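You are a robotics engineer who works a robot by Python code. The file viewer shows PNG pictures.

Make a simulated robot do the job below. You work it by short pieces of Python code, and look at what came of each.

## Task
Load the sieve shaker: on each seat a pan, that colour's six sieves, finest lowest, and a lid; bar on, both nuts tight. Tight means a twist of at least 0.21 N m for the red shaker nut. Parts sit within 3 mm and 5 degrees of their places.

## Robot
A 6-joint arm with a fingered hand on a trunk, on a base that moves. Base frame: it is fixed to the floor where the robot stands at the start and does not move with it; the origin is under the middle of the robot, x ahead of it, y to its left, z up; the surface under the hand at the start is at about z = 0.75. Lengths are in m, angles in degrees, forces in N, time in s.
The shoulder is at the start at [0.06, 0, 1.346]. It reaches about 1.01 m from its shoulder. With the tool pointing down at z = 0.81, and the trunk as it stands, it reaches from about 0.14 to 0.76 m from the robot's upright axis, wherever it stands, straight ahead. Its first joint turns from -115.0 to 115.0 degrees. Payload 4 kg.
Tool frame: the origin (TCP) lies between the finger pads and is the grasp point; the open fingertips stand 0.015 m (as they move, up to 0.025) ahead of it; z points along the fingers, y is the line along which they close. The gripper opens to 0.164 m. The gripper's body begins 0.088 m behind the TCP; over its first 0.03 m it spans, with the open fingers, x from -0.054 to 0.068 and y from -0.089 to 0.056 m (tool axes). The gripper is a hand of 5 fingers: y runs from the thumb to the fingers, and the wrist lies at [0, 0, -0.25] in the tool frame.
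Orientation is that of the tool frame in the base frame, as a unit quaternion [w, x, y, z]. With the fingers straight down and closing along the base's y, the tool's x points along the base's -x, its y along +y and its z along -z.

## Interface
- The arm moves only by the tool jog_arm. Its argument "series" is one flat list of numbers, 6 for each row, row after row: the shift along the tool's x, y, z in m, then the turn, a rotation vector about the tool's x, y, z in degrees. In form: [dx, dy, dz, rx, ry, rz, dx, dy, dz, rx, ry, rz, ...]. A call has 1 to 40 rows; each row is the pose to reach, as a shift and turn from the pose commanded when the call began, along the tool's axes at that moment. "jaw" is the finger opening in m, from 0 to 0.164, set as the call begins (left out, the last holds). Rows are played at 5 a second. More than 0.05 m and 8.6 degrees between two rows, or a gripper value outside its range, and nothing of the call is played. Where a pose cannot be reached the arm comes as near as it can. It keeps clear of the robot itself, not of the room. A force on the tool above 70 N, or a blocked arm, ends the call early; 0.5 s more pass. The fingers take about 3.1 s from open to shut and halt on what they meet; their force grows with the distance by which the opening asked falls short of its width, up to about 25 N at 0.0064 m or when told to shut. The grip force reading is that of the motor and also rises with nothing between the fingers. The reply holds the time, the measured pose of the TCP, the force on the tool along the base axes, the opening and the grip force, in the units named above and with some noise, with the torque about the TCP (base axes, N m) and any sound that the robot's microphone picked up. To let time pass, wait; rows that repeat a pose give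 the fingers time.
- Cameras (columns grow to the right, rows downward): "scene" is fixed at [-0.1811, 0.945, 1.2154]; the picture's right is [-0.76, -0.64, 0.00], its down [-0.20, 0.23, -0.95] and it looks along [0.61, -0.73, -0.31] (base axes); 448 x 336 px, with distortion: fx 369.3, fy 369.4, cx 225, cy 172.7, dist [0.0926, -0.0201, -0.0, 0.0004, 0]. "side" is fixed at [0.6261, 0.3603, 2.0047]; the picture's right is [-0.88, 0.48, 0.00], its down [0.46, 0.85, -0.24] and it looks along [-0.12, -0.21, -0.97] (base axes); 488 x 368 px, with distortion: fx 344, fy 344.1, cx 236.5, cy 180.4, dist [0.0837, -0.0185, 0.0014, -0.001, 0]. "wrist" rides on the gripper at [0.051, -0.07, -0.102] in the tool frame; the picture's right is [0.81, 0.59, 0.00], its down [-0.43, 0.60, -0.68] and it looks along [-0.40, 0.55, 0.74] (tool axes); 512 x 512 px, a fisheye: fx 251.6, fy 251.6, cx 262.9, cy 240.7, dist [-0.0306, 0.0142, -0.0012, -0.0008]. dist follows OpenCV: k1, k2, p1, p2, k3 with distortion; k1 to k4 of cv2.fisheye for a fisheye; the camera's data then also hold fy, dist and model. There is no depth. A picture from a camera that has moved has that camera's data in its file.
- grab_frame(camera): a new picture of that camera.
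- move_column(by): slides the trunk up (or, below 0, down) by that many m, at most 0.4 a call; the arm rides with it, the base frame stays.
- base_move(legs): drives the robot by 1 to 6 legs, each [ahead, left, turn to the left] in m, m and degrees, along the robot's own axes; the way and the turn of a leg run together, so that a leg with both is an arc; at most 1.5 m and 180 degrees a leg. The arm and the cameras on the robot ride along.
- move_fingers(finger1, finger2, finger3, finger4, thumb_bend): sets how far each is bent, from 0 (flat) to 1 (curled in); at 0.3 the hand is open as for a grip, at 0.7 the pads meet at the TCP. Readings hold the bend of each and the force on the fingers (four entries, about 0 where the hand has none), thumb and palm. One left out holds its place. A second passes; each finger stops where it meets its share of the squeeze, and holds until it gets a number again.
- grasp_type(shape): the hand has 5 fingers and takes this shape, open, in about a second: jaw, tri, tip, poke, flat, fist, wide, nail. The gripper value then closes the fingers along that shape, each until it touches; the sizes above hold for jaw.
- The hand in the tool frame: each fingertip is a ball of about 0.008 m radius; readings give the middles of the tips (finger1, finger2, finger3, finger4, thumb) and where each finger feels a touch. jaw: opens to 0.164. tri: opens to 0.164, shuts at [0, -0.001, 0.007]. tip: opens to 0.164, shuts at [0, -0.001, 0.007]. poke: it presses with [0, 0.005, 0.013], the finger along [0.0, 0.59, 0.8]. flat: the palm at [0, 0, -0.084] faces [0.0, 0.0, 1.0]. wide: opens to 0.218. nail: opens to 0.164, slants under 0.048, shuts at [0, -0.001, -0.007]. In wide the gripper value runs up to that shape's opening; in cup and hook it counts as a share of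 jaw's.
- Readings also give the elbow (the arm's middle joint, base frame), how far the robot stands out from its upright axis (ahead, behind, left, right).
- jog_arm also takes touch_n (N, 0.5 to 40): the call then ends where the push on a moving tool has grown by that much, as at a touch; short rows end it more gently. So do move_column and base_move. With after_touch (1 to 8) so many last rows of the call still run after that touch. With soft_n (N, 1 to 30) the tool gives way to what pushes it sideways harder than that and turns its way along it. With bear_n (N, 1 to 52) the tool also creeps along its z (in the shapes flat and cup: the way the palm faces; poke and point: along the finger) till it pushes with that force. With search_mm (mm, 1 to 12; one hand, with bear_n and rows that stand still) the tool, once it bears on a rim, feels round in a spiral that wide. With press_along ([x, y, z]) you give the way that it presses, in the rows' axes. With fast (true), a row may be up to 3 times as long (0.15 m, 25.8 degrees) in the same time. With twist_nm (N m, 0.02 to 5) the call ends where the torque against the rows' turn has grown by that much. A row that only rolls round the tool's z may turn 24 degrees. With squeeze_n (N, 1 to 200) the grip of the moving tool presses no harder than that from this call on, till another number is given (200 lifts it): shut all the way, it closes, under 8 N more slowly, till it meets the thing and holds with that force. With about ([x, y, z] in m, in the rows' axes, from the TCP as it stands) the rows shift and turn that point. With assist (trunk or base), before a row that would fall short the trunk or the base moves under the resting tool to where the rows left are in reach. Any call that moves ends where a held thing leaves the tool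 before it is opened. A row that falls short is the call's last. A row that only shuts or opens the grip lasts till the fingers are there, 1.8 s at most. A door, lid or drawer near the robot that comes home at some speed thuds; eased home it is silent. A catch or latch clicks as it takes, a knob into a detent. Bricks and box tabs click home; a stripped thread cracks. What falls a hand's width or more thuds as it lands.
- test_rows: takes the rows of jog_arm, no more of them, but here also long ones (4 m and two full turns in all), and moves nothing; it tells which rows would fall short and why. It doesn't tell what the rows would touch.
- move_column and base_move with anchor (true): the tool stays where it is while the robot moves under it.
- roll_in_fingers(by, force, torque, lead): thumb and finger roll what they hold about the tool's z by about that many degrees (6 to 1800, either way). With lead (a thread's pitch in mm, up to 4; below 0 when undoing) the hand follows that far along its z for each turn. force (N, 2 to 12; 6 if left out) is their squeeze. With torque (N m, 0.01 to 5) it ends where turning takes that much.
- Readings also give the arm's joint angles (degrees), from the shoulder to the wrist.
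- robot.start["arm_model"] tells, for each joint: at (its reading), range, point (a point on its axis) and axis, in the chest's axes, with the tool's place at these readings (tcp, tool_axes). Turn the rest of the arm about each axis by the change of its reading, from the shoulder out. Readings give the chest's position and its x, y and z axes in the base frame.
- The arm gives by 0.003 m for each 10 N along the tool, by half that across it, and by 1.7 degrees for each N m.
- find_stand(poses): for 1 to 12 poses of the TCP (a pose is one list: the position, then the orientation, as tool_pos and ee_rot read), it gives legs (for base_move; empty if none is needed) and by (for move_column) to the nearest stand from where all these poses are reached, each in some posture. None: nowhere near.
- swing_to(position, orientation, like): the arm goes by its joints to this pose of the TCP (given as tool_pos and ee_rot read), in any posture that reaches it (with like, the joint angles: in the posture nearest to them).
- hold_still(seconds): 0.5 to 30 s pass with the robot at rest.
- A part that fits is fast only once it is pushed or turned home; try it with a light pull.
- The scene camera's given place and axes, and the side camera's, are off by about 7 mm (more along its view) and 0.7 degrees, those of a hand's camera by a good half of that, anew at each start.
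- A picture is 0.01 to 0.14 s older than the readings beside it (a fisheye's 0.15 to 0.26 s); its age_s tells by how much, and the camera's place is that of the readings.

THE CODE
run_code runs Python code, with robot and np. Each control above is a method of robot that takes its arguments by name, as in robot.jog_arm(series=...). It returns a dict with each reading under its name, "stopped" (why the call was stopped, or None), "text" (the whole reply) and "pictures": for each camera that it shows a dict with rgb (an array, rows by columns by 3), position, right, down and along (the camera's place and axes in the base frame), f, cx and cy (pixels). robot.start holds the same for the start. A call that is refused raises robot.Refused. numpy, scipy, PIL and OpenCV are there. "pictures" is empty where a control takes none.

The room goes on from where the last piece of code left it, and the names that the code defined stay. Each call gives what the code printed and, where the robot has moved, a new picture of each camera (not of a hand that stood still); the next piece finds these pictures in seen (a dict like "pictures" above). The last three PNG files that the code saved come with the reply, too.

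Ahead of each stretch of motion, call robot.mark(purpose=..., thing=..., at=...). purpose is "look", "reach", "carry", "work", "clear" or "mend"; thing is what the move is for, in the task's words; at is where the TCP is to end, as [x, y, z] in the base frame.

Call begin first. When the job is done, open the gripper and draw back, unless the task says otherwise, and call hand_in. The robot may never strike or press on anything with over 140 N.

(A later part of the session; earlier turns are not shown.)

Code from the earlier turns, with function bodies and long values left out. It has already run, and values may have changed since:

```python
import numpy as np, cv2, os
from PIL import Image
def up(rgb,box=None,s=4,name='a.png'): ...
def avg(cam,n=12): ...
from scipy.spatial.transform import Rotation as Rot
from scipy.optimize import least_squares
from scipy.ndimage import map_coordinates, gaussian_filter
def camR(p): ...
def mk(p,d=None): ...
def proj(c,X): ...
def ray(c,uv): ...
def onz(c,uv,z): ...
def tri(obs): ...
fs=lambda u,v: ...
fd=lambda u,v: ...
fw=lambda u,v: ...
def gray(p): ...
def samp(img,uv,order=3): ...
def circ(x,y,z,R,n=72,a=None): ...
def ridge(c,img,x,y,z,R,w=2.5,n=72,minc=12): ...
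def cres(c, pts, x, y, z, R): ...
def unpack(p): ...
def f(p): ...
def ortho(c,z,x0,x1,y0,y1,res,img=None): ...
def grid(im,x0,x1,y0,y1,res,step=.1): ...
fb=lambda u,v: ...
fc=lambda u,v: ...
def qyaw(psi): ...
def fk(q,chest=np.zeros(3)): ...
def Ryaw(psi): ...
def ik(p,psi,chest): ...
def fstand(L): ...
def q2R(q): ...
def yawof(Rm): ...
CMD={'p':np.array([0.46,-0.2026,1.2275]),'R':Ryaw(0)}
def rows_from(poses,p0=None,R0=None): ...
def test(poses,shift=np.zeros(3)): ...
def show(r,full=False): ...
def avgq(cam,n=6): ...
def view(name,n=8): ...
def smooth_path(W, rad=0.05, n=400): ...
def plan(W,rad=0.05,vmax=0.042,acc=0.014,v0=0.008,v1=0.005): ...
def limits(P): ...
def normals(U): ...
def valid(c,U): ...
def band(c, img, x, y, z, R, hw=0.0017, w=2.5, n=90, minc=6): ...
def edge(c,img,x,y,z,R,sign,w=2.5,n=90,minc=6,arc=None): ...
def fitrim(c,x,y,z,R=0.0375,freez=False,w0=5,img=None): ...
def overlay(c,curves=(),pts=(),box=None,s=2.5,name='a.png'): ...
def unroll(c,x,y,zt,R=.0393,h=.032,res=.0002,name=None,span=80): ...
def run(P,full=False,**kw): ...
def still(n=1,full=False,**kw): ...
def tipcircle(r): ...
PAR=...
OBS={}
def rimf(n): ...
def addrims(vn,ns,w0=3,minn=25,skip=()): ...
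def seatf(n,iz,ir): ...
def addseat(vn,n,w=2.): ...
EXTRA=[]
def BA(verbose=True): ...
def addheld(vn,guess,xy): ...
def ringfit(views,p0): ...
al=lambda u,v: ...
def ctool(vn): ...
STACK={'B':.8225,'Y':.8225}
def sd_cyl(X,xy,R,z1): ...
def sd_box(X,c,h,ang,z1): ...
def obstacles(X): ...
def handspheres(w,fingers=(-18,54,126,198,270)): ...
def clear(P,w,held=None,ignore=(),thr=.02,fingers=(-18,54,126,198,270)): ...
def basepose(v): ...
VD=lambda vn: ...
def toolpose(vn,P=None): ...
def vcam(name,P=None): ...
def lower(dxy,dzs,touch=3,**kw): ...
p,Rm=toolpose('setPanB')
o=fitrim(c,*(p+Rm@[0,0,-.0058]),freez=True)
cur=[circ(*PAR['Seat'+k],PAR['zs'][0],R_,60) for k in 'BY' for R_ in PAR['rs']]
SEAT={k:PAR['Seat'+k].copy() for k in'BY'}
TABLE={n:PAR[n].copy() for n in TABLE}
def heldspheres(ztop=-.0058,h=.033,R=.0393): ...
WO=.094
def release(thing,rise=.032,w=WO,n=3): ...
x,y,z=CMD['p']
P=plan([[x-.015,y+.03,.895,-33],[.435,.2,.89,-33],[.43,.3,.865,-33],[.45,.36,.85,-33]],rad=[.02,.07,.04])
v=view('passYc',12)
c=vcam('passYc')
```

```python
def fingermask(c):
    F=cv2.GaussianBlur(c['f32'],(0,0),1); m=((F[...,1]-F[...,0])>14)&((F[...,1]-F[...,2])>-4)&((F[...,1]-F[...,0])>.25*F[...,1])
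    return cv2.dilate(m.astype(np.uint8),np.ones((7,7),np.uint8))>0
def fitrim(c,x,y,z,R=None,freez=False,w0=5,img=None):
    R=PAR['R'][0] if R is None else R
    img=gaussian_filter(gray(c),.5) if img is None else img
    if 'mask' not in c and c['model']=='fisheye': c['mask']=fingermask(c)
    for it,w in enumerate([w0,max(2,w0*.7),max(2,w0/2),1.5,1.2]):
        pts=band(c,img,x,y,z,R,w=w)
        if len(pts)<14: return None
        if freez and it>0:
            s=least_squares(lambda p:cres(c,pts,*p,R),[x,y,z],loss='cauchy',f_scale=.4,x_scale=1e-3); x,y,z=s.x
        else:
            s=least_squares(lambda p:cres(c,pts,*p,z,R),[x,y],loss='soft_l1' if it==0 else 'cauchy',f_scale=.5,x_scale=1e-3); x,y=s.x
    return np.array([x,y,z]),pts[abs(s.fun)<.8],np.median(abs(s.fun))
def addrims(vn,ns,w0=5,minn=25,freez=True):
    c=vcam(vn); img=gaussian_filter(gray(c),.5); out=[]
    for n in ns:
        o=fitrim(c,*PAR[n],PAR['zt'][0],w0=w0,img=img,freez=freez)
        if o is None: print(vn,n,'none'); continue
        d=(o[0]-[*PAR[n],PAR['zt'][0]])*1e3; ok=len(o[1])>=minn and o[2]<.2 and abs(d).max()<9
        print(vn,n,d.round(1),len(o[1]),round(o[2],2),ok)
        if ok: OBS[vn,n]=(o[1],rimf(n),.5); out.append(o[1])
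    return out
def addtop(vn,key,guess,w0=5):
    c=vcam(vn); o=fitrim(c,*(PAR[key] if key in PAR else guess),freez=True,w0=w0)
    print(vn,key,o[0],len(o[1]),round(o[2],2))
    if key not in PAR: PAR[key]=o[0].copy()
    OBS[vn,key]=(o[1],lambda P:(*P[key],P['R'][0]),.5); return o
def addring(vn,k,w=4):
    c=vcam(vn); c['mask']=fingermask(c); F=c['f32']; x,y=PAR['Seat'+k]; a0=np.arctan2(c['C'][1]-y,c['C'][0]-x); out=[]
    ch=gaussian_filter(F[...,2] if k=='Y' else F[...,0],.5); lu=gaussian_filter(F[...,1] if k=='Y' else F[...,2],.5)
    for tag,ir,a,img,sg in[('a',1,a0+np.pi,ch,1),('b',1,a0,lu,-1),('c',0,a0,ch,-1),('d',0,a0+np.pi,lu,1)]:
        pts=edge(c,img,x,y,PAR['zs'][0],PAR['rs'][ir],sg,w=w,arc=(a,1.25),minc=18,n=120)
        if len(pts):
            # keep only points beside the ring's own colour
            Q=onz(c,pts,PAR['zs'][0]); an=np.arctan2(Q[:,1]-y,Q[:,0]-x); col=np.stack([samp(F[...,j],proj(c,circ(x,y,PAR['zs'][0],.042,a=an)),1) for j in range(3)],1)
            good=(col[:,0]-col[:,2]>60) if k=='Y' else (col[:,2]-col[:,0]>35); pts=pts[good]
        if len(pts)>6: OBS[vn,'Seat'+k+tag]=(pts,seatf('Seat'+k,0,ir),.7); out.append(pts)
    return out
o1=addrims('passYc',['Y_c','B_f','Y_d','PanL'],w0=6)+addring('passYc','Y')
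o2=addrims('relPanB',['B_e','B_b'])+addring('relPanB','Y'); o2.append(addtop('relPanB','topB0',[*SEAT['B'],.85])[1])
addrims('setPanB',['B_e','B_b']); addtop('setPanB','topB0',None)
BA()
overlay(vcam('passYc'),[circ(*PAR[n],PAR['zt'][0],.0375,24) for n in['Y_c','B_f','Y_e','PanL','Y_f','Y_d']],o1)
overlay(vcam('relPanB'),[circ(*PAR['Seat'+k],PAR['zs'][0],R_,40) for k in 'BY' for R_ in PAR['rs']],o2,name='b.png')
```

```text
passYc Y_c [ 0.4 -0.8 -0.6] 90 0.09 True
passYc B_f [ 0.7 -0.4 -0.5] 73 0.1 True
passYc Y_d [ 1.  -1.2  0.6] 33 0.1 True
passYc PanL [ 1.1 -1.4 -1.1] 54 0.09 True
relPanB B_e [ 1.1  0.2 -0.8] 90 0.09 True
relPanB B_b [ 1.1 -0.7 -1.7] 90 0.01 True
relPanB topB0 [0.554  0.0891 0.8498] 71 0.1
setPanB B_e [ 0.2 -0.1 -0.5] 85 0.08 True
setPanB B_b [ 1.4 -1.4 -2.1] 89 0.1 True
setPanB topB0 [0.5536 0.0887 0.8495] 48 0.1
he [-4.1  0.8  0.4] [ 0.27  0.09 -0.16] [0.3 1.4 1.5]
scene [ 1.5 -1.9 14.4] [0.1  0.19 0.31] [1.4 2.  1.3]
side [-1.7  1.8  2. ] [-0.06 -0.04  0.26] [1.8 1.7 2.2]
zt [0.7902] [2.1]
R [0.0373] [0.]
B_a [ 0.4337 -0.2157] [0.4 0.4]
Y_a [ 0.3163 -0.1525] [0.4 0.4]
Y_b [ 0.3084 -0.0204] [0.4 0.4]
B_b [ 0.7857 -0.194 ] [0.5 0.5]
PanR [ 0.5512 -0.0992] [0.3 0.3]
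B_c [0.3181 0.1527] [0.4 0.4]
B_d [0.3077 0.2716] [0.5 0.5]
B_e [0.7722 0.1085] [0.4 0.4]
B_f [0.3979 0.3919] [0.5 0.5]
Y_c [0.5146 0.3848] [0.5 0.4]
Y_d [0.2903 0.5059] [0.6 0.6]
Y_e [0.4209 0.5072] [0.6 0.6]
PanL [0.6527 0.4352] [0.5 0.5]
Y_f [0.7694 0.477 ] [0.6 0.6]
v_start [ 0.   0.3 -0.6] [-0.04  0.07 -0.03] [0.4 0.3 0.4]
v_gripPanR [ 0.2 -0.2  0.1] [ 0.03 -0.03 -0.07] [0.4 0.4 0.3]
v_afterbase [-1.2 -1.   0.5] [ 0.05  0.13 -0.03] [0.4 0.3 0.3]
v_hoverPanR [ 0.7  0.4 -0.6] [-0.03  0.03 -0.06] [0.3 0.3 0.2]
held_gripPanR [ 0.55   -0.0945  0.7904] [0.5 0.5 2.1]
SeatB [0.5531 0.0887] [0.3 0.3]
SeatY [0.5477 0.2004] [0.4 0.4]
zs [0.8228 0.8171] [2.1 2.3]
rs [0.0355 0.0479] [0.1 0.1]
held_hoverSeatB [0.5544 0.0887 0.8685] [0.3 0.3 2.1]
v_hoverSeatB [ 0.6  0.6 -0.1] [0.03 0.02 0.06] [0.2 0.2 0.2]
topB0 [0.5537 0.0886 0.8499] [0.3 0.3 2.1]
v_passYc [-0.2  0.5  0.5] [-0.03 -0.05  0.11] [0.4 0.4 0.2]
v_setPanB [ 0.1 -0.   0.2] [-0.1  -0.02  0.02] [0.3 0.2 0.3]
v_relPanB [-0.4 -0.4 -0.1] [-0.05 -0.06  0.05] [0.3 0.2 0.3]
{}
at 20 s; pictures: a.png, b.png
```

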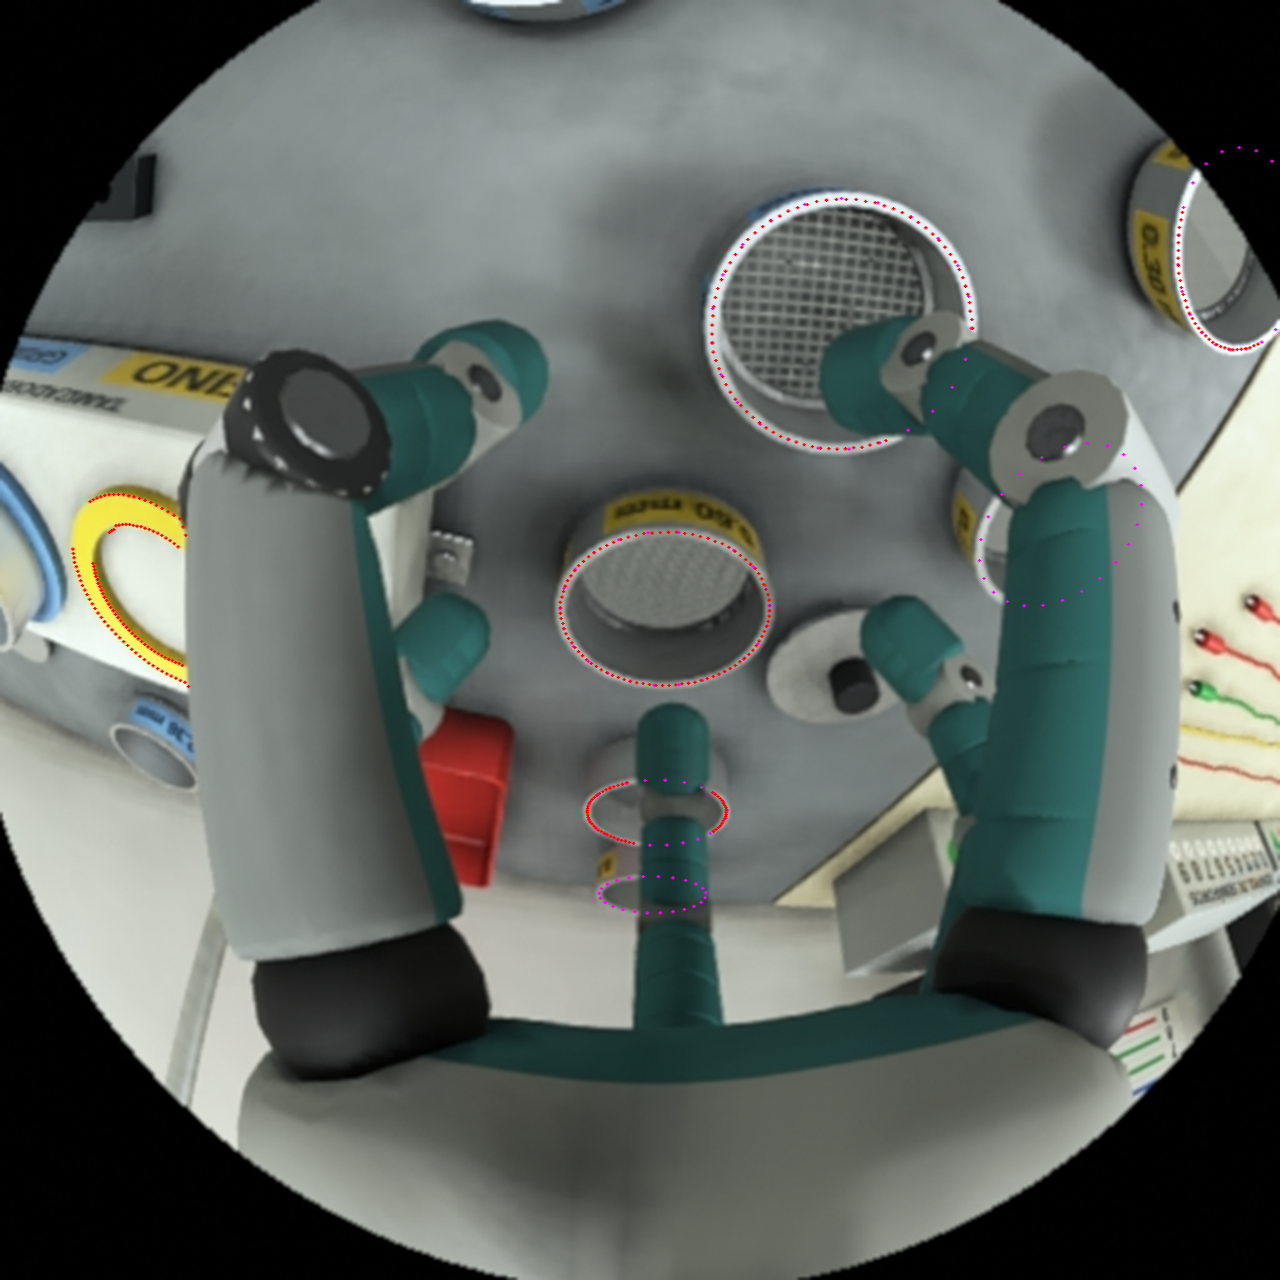

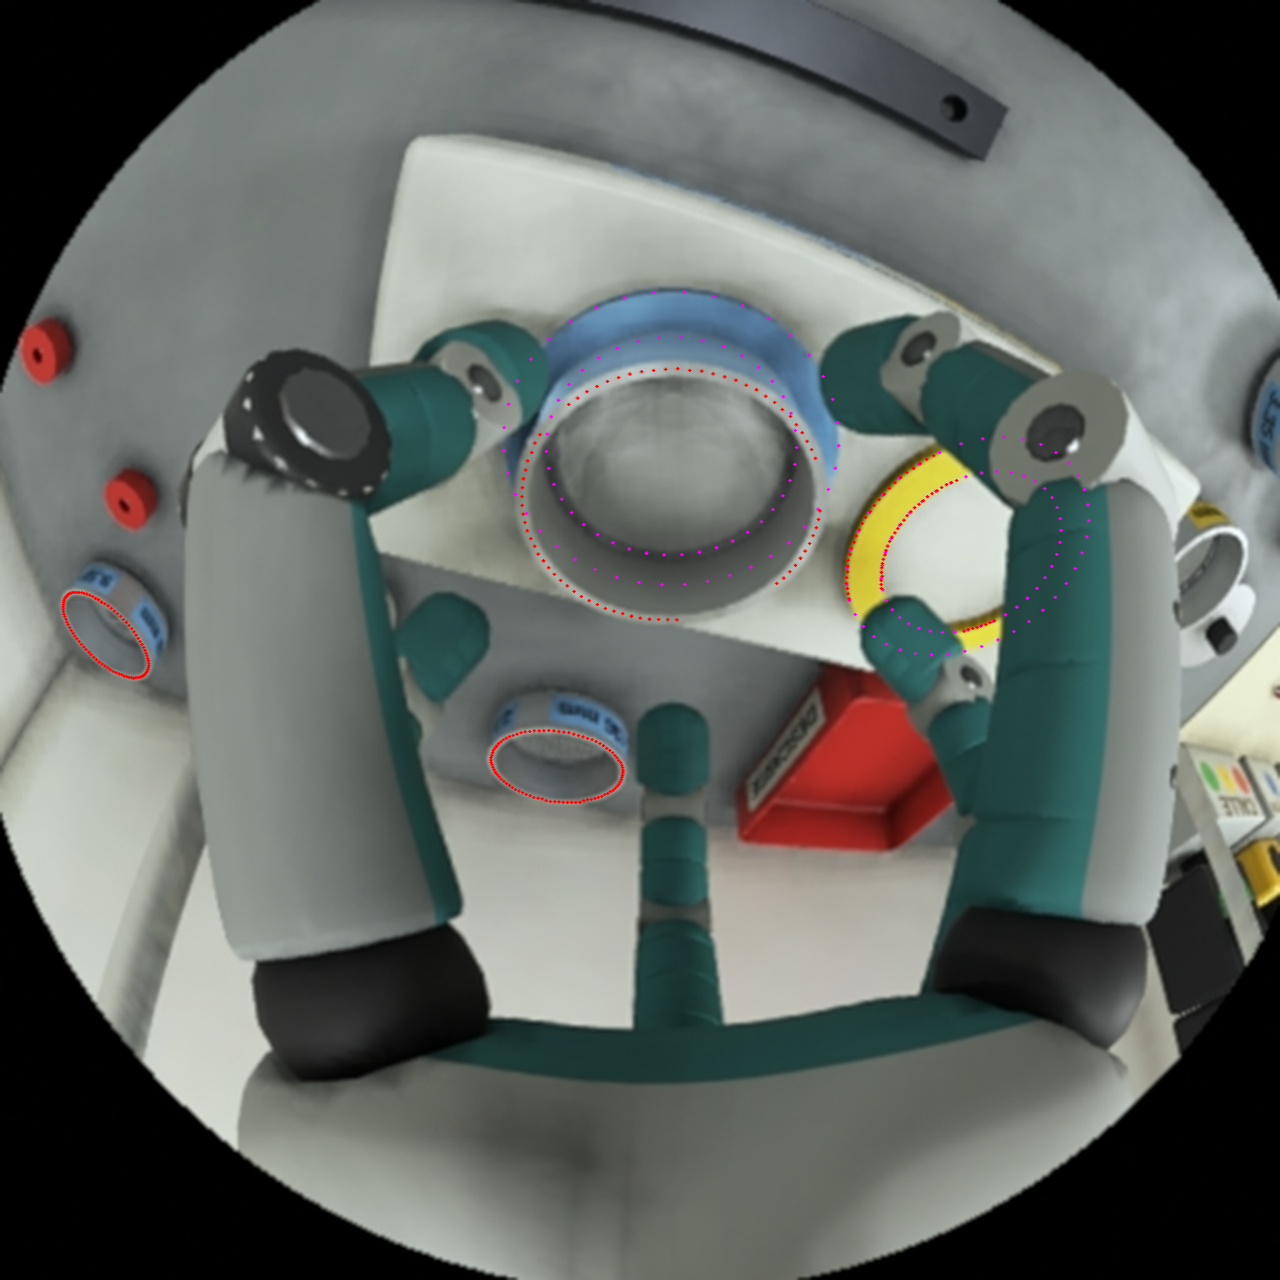

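```python
SEAT={k:PAR['Seat'+k].copy() for k in'BY'}; TABLE={n:PAR[n].copy() for n in TABLE}
def clear_at(p,w,held=None,thr=.02,fingers=(-18,54,126,198,270),ignore=()):
    best={}
    for tag,S in(('hand',handspheres(w,fingers)),('held',held)):
        if S is None: continue
        X=np.array(p[:3])+S[:,:3]@Ryaw(p[3]).T
        for k,d in obstacles(X).items():
            m=(d-S[:,3]).min()
            if m<thr and k not in ignore: best[tag+':'+k]=round(float(m)*1e3,1)
    return best
for psi in(-85,-77,-69,-61,-53): print(psi,clear_at([*SEAT['Y'],.844,psi],WO),clear_at([*PAR['PanL'],.785,psi],WO))
x,y=PAR['PanL']
P=plan([[.56,.41,.86,-52],[x-.012,y-.004,.845,-69],[x,y,.825,-69]],rad=[.05,.015])
print(limits(P),clear(P,WO))
r=run(P)
v=view('hoverPanL',12); c=vcam('hoverPanL')
addrims('hoverPanL',['PanL','Y_f'])
overlay(c,[circ(*PAR[n],PAR['zt'][0],.0375,24) for n in['PanL','Y_f']])
Image.fromarray(np.hstack([unroll(c,*PAR['Y_f'],PAR['zt'][0]),unroll(vcam('passYc'),*PAR['Y_c'],PAR['zt'][0]),unroll(vcam('passYc'),*PAR['Y_d'],PAR['zt'][0])])).save('b.png')
```

```text
-85 {'hand:rodY': 7.6, 'hand:stackB': 6.5, 'hand:stackY': 6.9, 'hand:shaker': 11.0} {'hand:PanL': 6.5, 'hand:tray': 10.6, 'hand:table': 12.0}
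-77 {'hand:rodY': 10.0, 'hand:stackB': 3.0, 'hand:stackY': 6.9, 'hand:shaker': 11.0} {'hand:PanL': 6.5, 'hand:tray': 8.5, 'hand:table': 12.0}
-69 {'hand:rodY': 10.6, 'hand:stackB': 1.8, 'hand:stackY': 6.9, 'hand:shaker': 11.0} {'hand:PanL': 6.5, 'hand:tray': 7.5, 'hand:table': 12.0}
-61 {'hand:rodY': 10.1, 'hand:stackB': 3.1, 'hand:stackY': 6.9, 'hand:shaker': 11.0} {'hand:PanL': 6.5, 'hand:tray': 7.8, 'hand:table': 12.0}
-53 {'hand:rodY': 8.1, 'hand:stackB': 6.8, 'hand:stackY': 6.9, 'hand:shaker': 11.0} {'hand:PanL': 6.5, 'hand:Y_f': 19.3, 'hand:tray': 9.2, 'hand:table': 12.0}
rows 8 J4 79..119 J6 3..28 J7 -18..10 err 0.0002 {}
t 22.1 stop None p [0.6524, 0.435, 0.8248] yaw -69.13 tilt [-0.03  0.16] F [-0.2, -0.4, -0.9] M [0.0, 0.02, 0.03] w 0.0933 g 0.1
   off aim mm [-0.3 -0.2 -0.2]
hoverPanL PanL [-0.1  1.7  0.7] 90 0.09 True
hoverPanL Y_f [-1.   1.5  1.4] 52 0.05 True
at 22 s; pictures: scene, wrist, side, a.png, b.png
```

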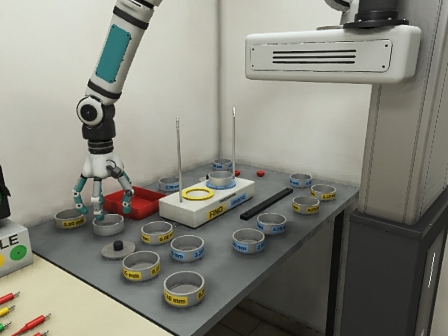

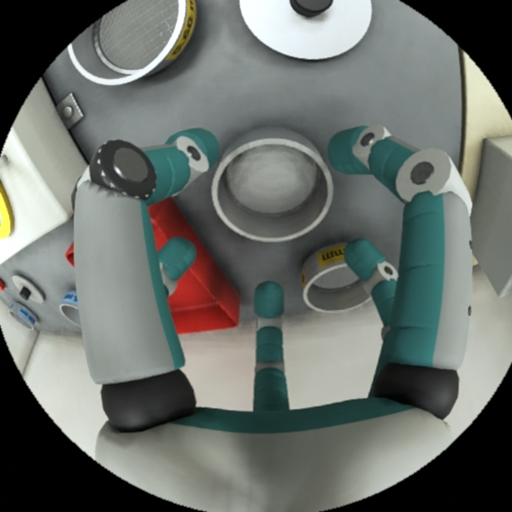

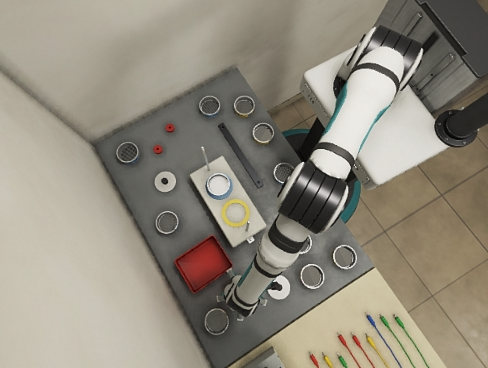

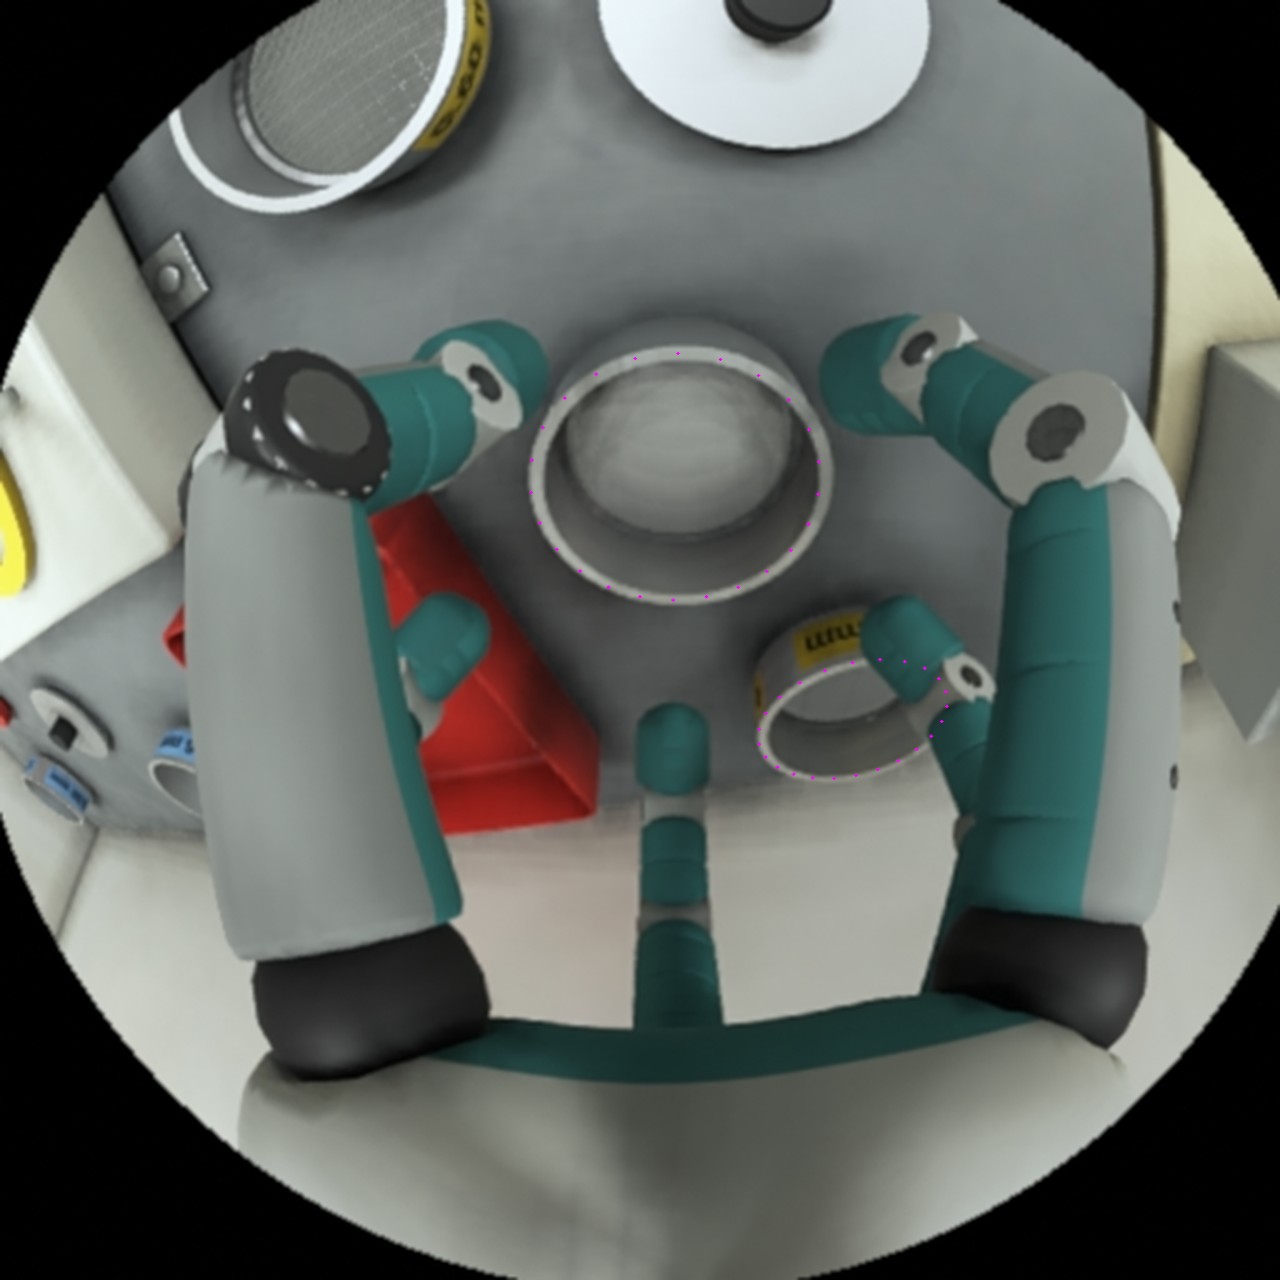

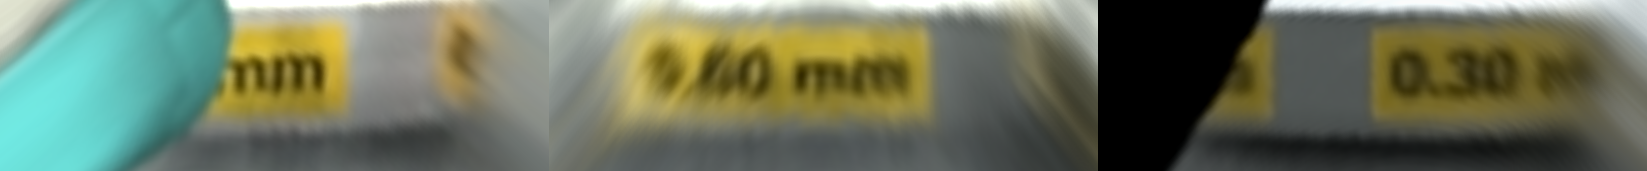

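```python
PSI={'B':-47,'Y':-55}
addrims('hoverPanL',['Y_c'])
def inhand(vn,guess=(0,0,-.0058),w0=5):
    c=vcam(vn); p,Rm=toolpose(vn); o=fitrim(c,*(p+Rm@np.array(guess)),freez=True,w0=w0)
    t=Rm.T@(o[0]-p); print('in hand mm',(t*1e3).round(1),len(o[1]),round(o[2],2)); return o,t
def grip(name,sq=10):
    r=still(jaw=0.05,squeeze_n=sq); s,e=tipcircle(r); print('   tips',(s*1e3).round(1),r['finger forces'])
    v=view('grip'+name,6); return inhand('grip'+name)
c=vcam('hoverPanL'); o=fitrim(c,*PAR['PanL'],PAR['zt'][0],freez=True); d=o[0]-toolpose('hoverPanL')[0]; print(d)
x,y=CMD['p'][:2]+d[:2]; z=CMD['p'][2]+d[2]-.0058
P=plan([[x,y,z+.022,-58],[x,y,z,-55]],rad=.01,vmax=.025); print(P,clear(P,WO))
r=run(P)
o,t=grip('PanL'); TABLE.pop('PanL')
c=vcam('gripPanL')
overlay(c,[],[o[1]])
Image.fromarray(unroll(c,*PAR['Y_f'],PAR['zt'][0],res=.0001)).save('b.png')
```

```text
hoverPanL Y_c [0.4 1.9 0.1] 39 0.01 True
[ 0.0002  0.0022 -0.034 ]
[[  0.6524   0.4354   0.8214 -66.8942]
 [  0.6525   0.4362   0.8155 -63.2986]
 [  0.6526   0.4369   0.8079 -59.5582]
 [  0.6526   0.4372   0.7946 -56.3105]
 [  0.6526   0.4372   0.785  -55.    ]] {'hand:PanL': (4.5, 4.1), 'hand:Y_f': (19.5, 5.0), 'hand:tray': (10.6, 5.0), 'hand:table': (12.0, 5.0)}
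t 23.6 stop None p [0.6532, 0.4369, 0.7848] yaw -55.18 tilt [-0.2   0.36] F [0.2, 0.3, -0.2] M [-0.01, -0.02, -0.01] w 0.0933 g 0.2
   off aim mm [ 0.6 -0.3 -0.2]
t 24.7 stop None p [0.6532, 0.4369, 0.7845] yaw -55.18 tilt [-0.15  0.21] F [0.1, -0.2, 0.5] M [0.0, -0.02, -0.02] w 0.0711 g 10.0
   tips [-0.1  0.2 43.3] [6.7, 7.6, 7.3, 7.3, 8.4, 0.1]
in hand mm [ 0.4  0.4 -4.7] 62 0.1
at 25 s; pictures: scene, wrist, side, a.png, b.png
```

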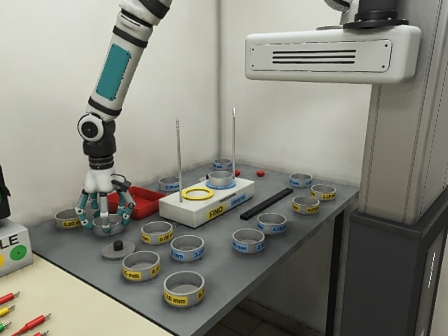

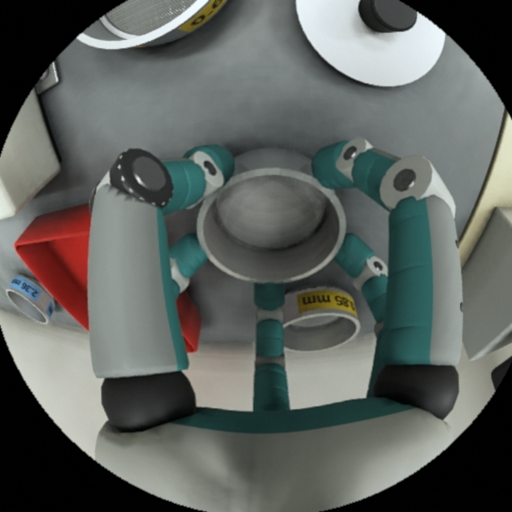

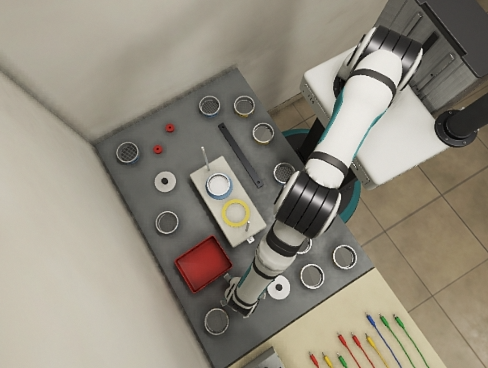

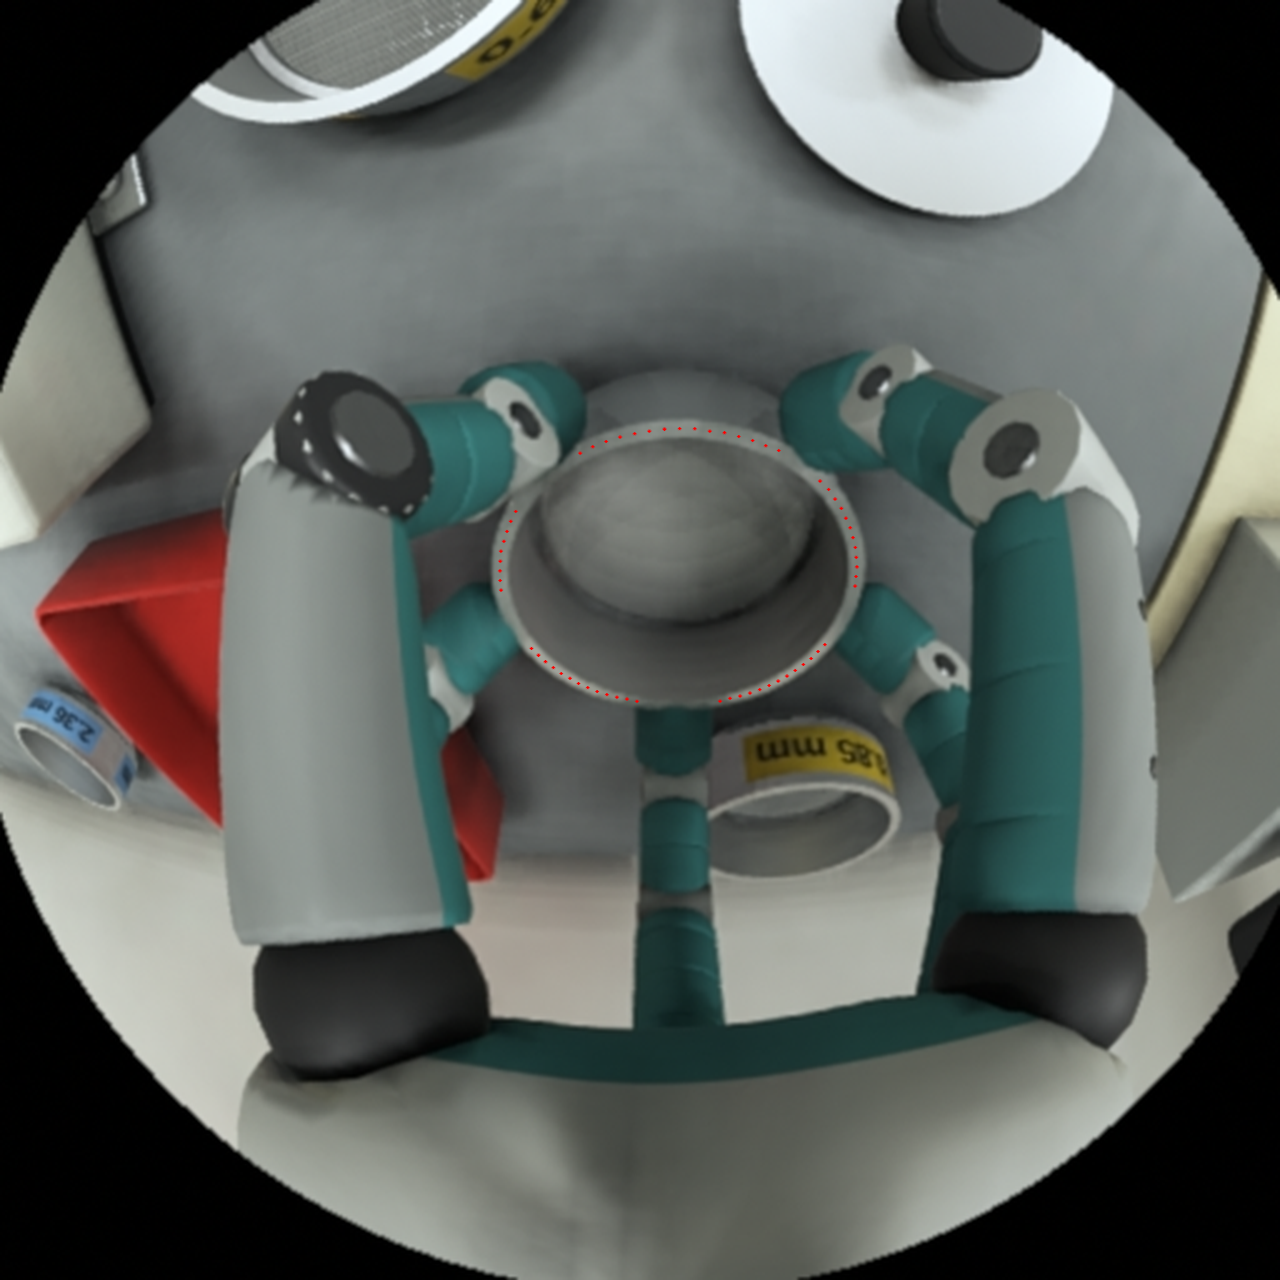

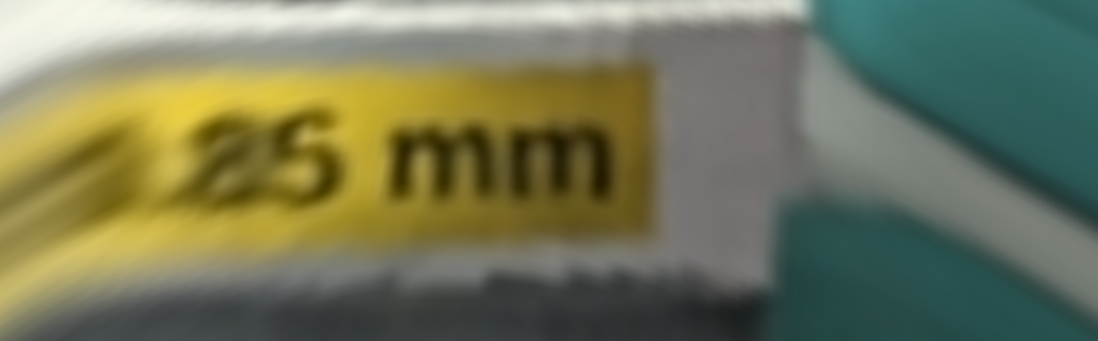

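```python
def checked(P,w,held=None,minc=.004,ok=(),**kw):
    cl=clear(P,w,held,thr=.016,**kw); print(limits(P),cl)
    bad={k:v for k,v in cl.items() if v[0]<minc*1e3 and k not in ok and k!='held:table'}
    assert not bad,bad
    return P
sx,sy=SEAT['Y']; x,y,z=CMD['p']; ps=-55
P=plan([[x,y,.85,ps],[.675,.35,.885,ps],[.68,.185,.9,ps],[sx+.02,sy-.018,.895,ps],[sx,sy,.88,ps],[sx,sy,.858,ps]],rad=[.035,.05,.05,.02,.01],vmax=.038)
checked(P,.072,heldspheres())
robot.mark(purpose='carry',thing='pan onto the yellow seat',at=[float(sx),float(sy),0.844])
r=run(P)
vn='hoverSeatY'; v=view(vn); o,t=inhand(vn)
c=vcam(vn); c['mask']=fingermask(c); F=c['f32']; a0=np.arctan2(c['C'][1]-sy,c['C'][0]-sx); img=gaussian_filter(F[...,1],.5)
e1=edge(c,img,sx,sy,PAR['zs'][0],PAR['rs'][0],1,w=4,arc=(a0,.62),n=180,minc=15); e2=edge(c,img,sx,sy,PAR['zs'][0],PAR['rs'][1],-1,w=4,arc=(a0,.55),n=180,minc=10)
OBS[vn,'SeatY00']=(e1,seatf('SeatY',0,0),.5); OBS[vn,'SeatY01']=(e2,seatf('SeatY',0,1),.8)
oo=addrims(vn,['B_e','B_b','Y_c','Y_f']); 
BA(False); o,t=inhand(vn); print('held - seat',(o[0][:2]-PAR['SeatY'])*1e3,o[0][2],PAR['v_'+vn],PAR['SeatY'])
overlay(vcam(vn),[circ(*PAR['Seat'+k],PAR['zs'][0],R_,40) for k in 'Y' for R_ in PAR['rs']]+[circ(*PAR['topB0'],.0373,40)],[e1,e2,o[1]]+oo)
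up(VD('gripPanL')['cam']['rgb'][::-1,::-1],(512-365,512-325,512-285,512-280),14,'b.png')
```

```text
rows 14 J4 75..119 J6 5..29 J7 -30..-4 err 0.0002 {'hand:rodY': (10.1, 13.1), 'hand:table': (11.5, 0.0), 'held:stackY': (8.3, 14.0), 'held:shaker': (13.8, 14.0), 'held:table': (0.3, 0.0)}
t 27.9 stop None p [0.5455, 0.2003, 0.8586] yaw -55.18 tilt [-0.15  0.21] F [0.2, -0.6, -1.0] M [-0.02, -0.02, 0.01] w 0.0712 g 10.2
   off aim mm [-2.2 -0.1  0.6]
in hand mm [ 0.2  0.6 -5.3] 46 0.1
hoverSeatY B_e [ 0.3  0.8 -1.3] 74 0.1 True
hoverSeatY B_b [ 1.4 -0.9 -2.2] 60 0.09 True
hoverSeatY Y_c [ 0.3  1.3 -1.1] 90 0.1 True
hoverSeatY Y_f none
in hand mm [ 0.   0.7 -5.1] 46 0.1
held - seat [-0.9594 -1.1871] 0.864544240122066 [-0.0001 -0.0004  0.0008 -0.0008 -0.0004  0.0002] [0.5478 0.2008]
at 28 s; pictures: scene, wrist, side, a.png, b.png
```

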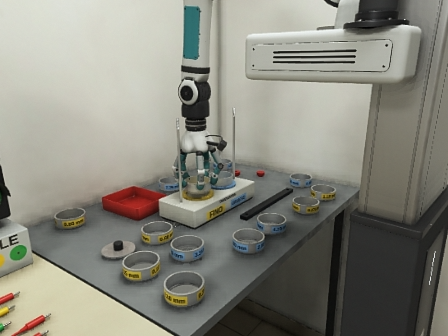

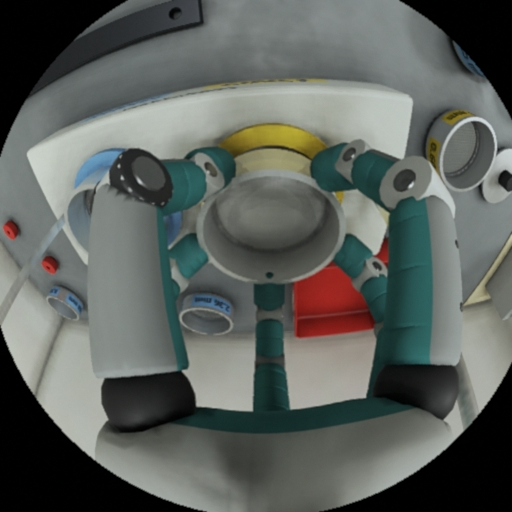

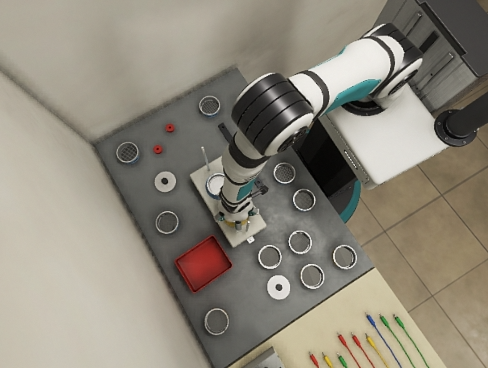

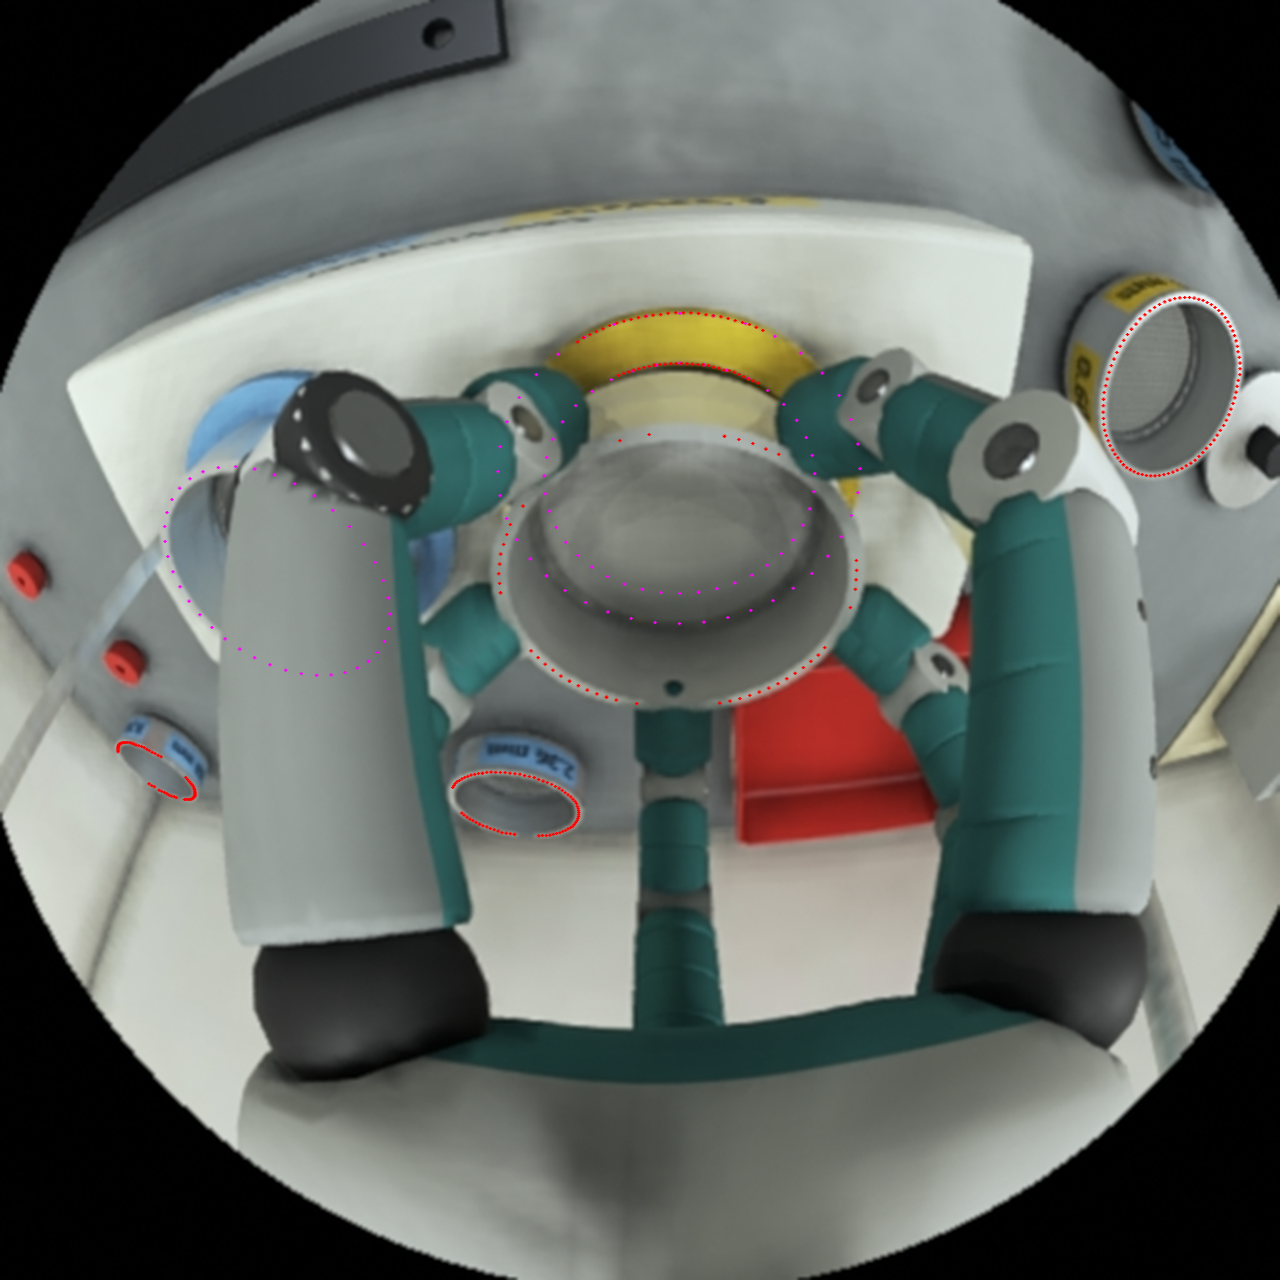

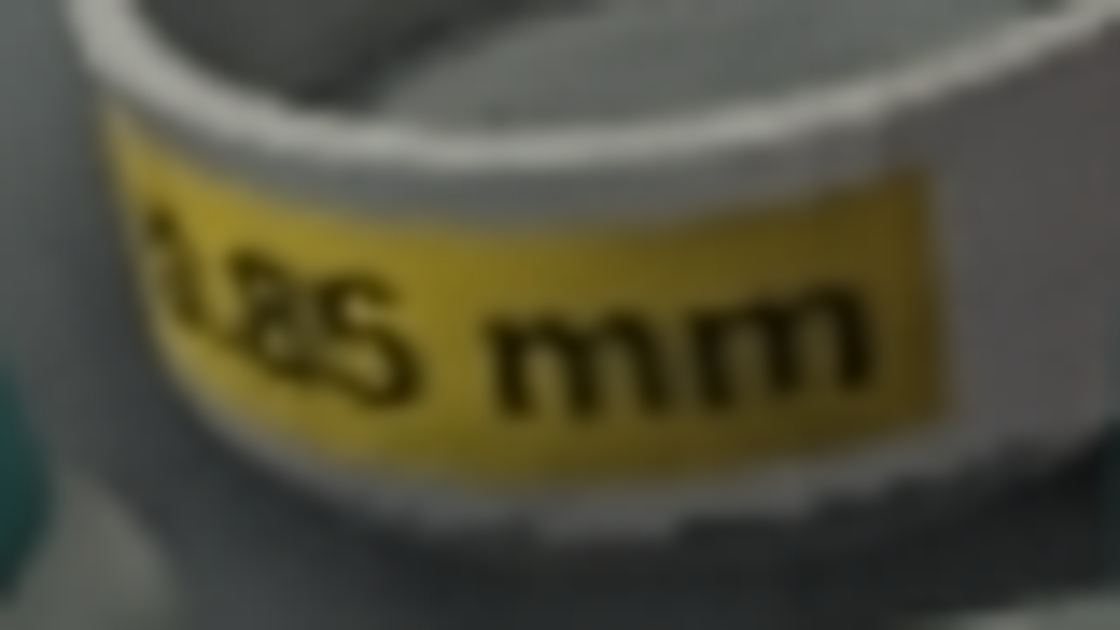

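```python
def setdown(dxy,D,touch=3):
    # D: expected way down to the nested height
    dz=[D*f for f in(.2,.42,.6)]+[D-.004,D-.0025,D-.001,D+.0005,D+.002,D+.0035,D+.005]
    dz=sorted(dz); z0=CMD['p'][2]; r=lower(dxy,dz,touch); went=z0-r['tool_pos'][2]
    ok=r['stopped'] is not None and abs(went-D)<.002
    print('   expected %.1f went %.1f'%(D*1e3,went*1e3),'OK' if ok else 'CHECK'); return ok
ok=setdown([.001,.0012],.0146)
if ok:
    STACK['Y']=.8499
    release('pan on the yellow seat')
    v=view('relPanY'); o=addtop('relPanY','topY0',[*SEAT['Y'],.85]); oo=addrims('relPanY',['B_e','B_b','Y_c','Y_f'])
    BA(False); print(PAR['topY0'],PAR['SeatY'],PAR['topB0'],PAR['SeatB'])
    overlay(vcam('relPanY'),[],[o[1]]+oo)
```

```text
t 29.6 stop stopped in row 6: the force on the tool changed by as much as was asked; the commanded pose now lies on the row's line, as far along as the tool got p [0.5475, 0.2012, 0.8478] yaw -55.18 tilt [-0.25  0.26] F [-0.6, -0.9, 0.0] M [-0.08, 0.02, 0.0] w 0.0711 g 9.7
   off aim mm [ 1.  -0.3  8.8]
   went [  2.    0.9 -10.8]
   expected 14.6 went 10.8 CHECK
at 30 s; pictures: scene, wrist, side
```

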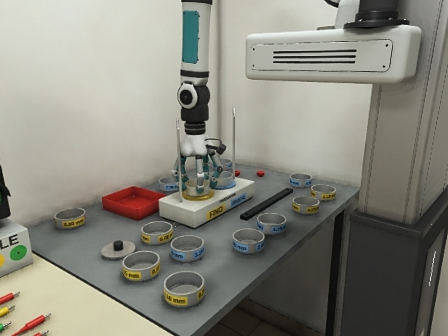

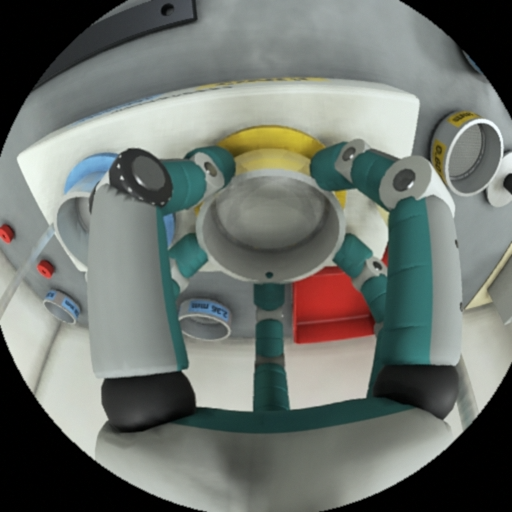

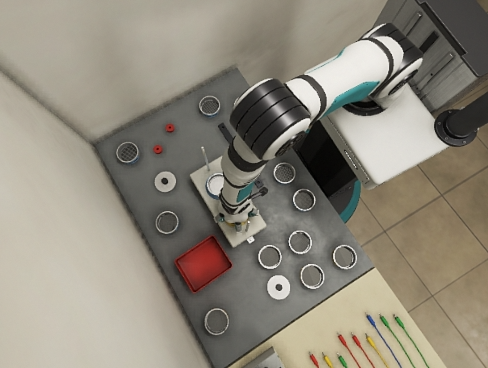

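```python
vn='setPanY'; v=view(vn,10); o,t=inhand(vn)
c=vcam(vn); c['mask']=fingermask(c); F=c['f32']; a0=np.arctan2(c['C'][1]-sy,c['C'][0]-sx); img=gaussian_filter(F[...,1],.5)
e2=edge(c,img,sx,sy,PAR['zs'][0],PAR['rs'][1],-1,w=4,arc=(a0,.55),n=180,minc=10)
e3=edge(c,gaussian_filter(F[...,2],.5),sx,sy,PAR['zs'][0],PAR['rs'][1],1,w=4,arc=(a0-np.pi/2,.5),n=360,minc=25)
OBS[vn,'SeatY01']=(e2,seatf('SeatY',0,1),.8)
oo=addrims(vn,['B_e','B_b','Y_c']); oo.append(addtop(vn,'topB0',None)[1])
BA(False); o,t=inhand(vn); print('held - seat',(o[0][:2]-PAR['SeatY'])*1e3,o[0][2],PAR['v_'+vn],PAR['SeatY'])
overlay(vcam(vn),[circ(*PAR['Seat'+k],PAR['zs'][0],R_,60) for k in 'Y' for R_ in PAR['rs']],[e2,o[1]]+oo,box=(170,100,380,300),s=6)
overlay(mk(v['scene'],PAR['scene']),[],box=(165,150,245,215),s=14,name='b.png')
# tilt of the held pan
pts=o[1]; c=vcam(vn)
def tiltfit(c,pts,X,R=None):
    R=PAR['R'][0] if R is None else R
    def f(p):
        Rm=Rot.from_rotvec([p[3],p[4],0]).as_matrix(); cc=dict(c); cc['C']=Rm.T@(c['C']-p[:3]); cc['R']=Rm.T@c['R']; return cres(cc,pts,0,0,0,R)
    s=least_squares(f,[*X,0,0],loss='cauchy',f_scale=.3,x_scale=[1e-3]*3+[.02]*2); return s.x[:3],np.degrees(s.x[3:]).round(2)
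print(tiltfit(c,pts,o[0]))
```

```text
in hand mm [ 0.1  0.3 -5.2] 41 0.1
setPanY B_e [-0.5 -0.2 -0.2] 64 0.09 True
setPanY B_b [ 0.9 -2.2 -1.4] 56 0.1 True
setPanY Y_c [-0.2  0.4 -0.1] 87 0.1 True
setPanY topB0 [0.5501 0.0971 0.8563] 22 0.29
in hand mm [ 0.1  0.3 -5.3] 39 0.1
held - seat [0.4244 0.5513] 0.8537955051732381 [ 0.0003  0.0001 -0.0001 -0.0007 -0.0011  0.0007] [0.5477 0.2009]
(array([0.5482, 0.2014, 0.8537]), array([ 0.11, -0.08]))
at 30 s; pictures: a.png, b.png
```

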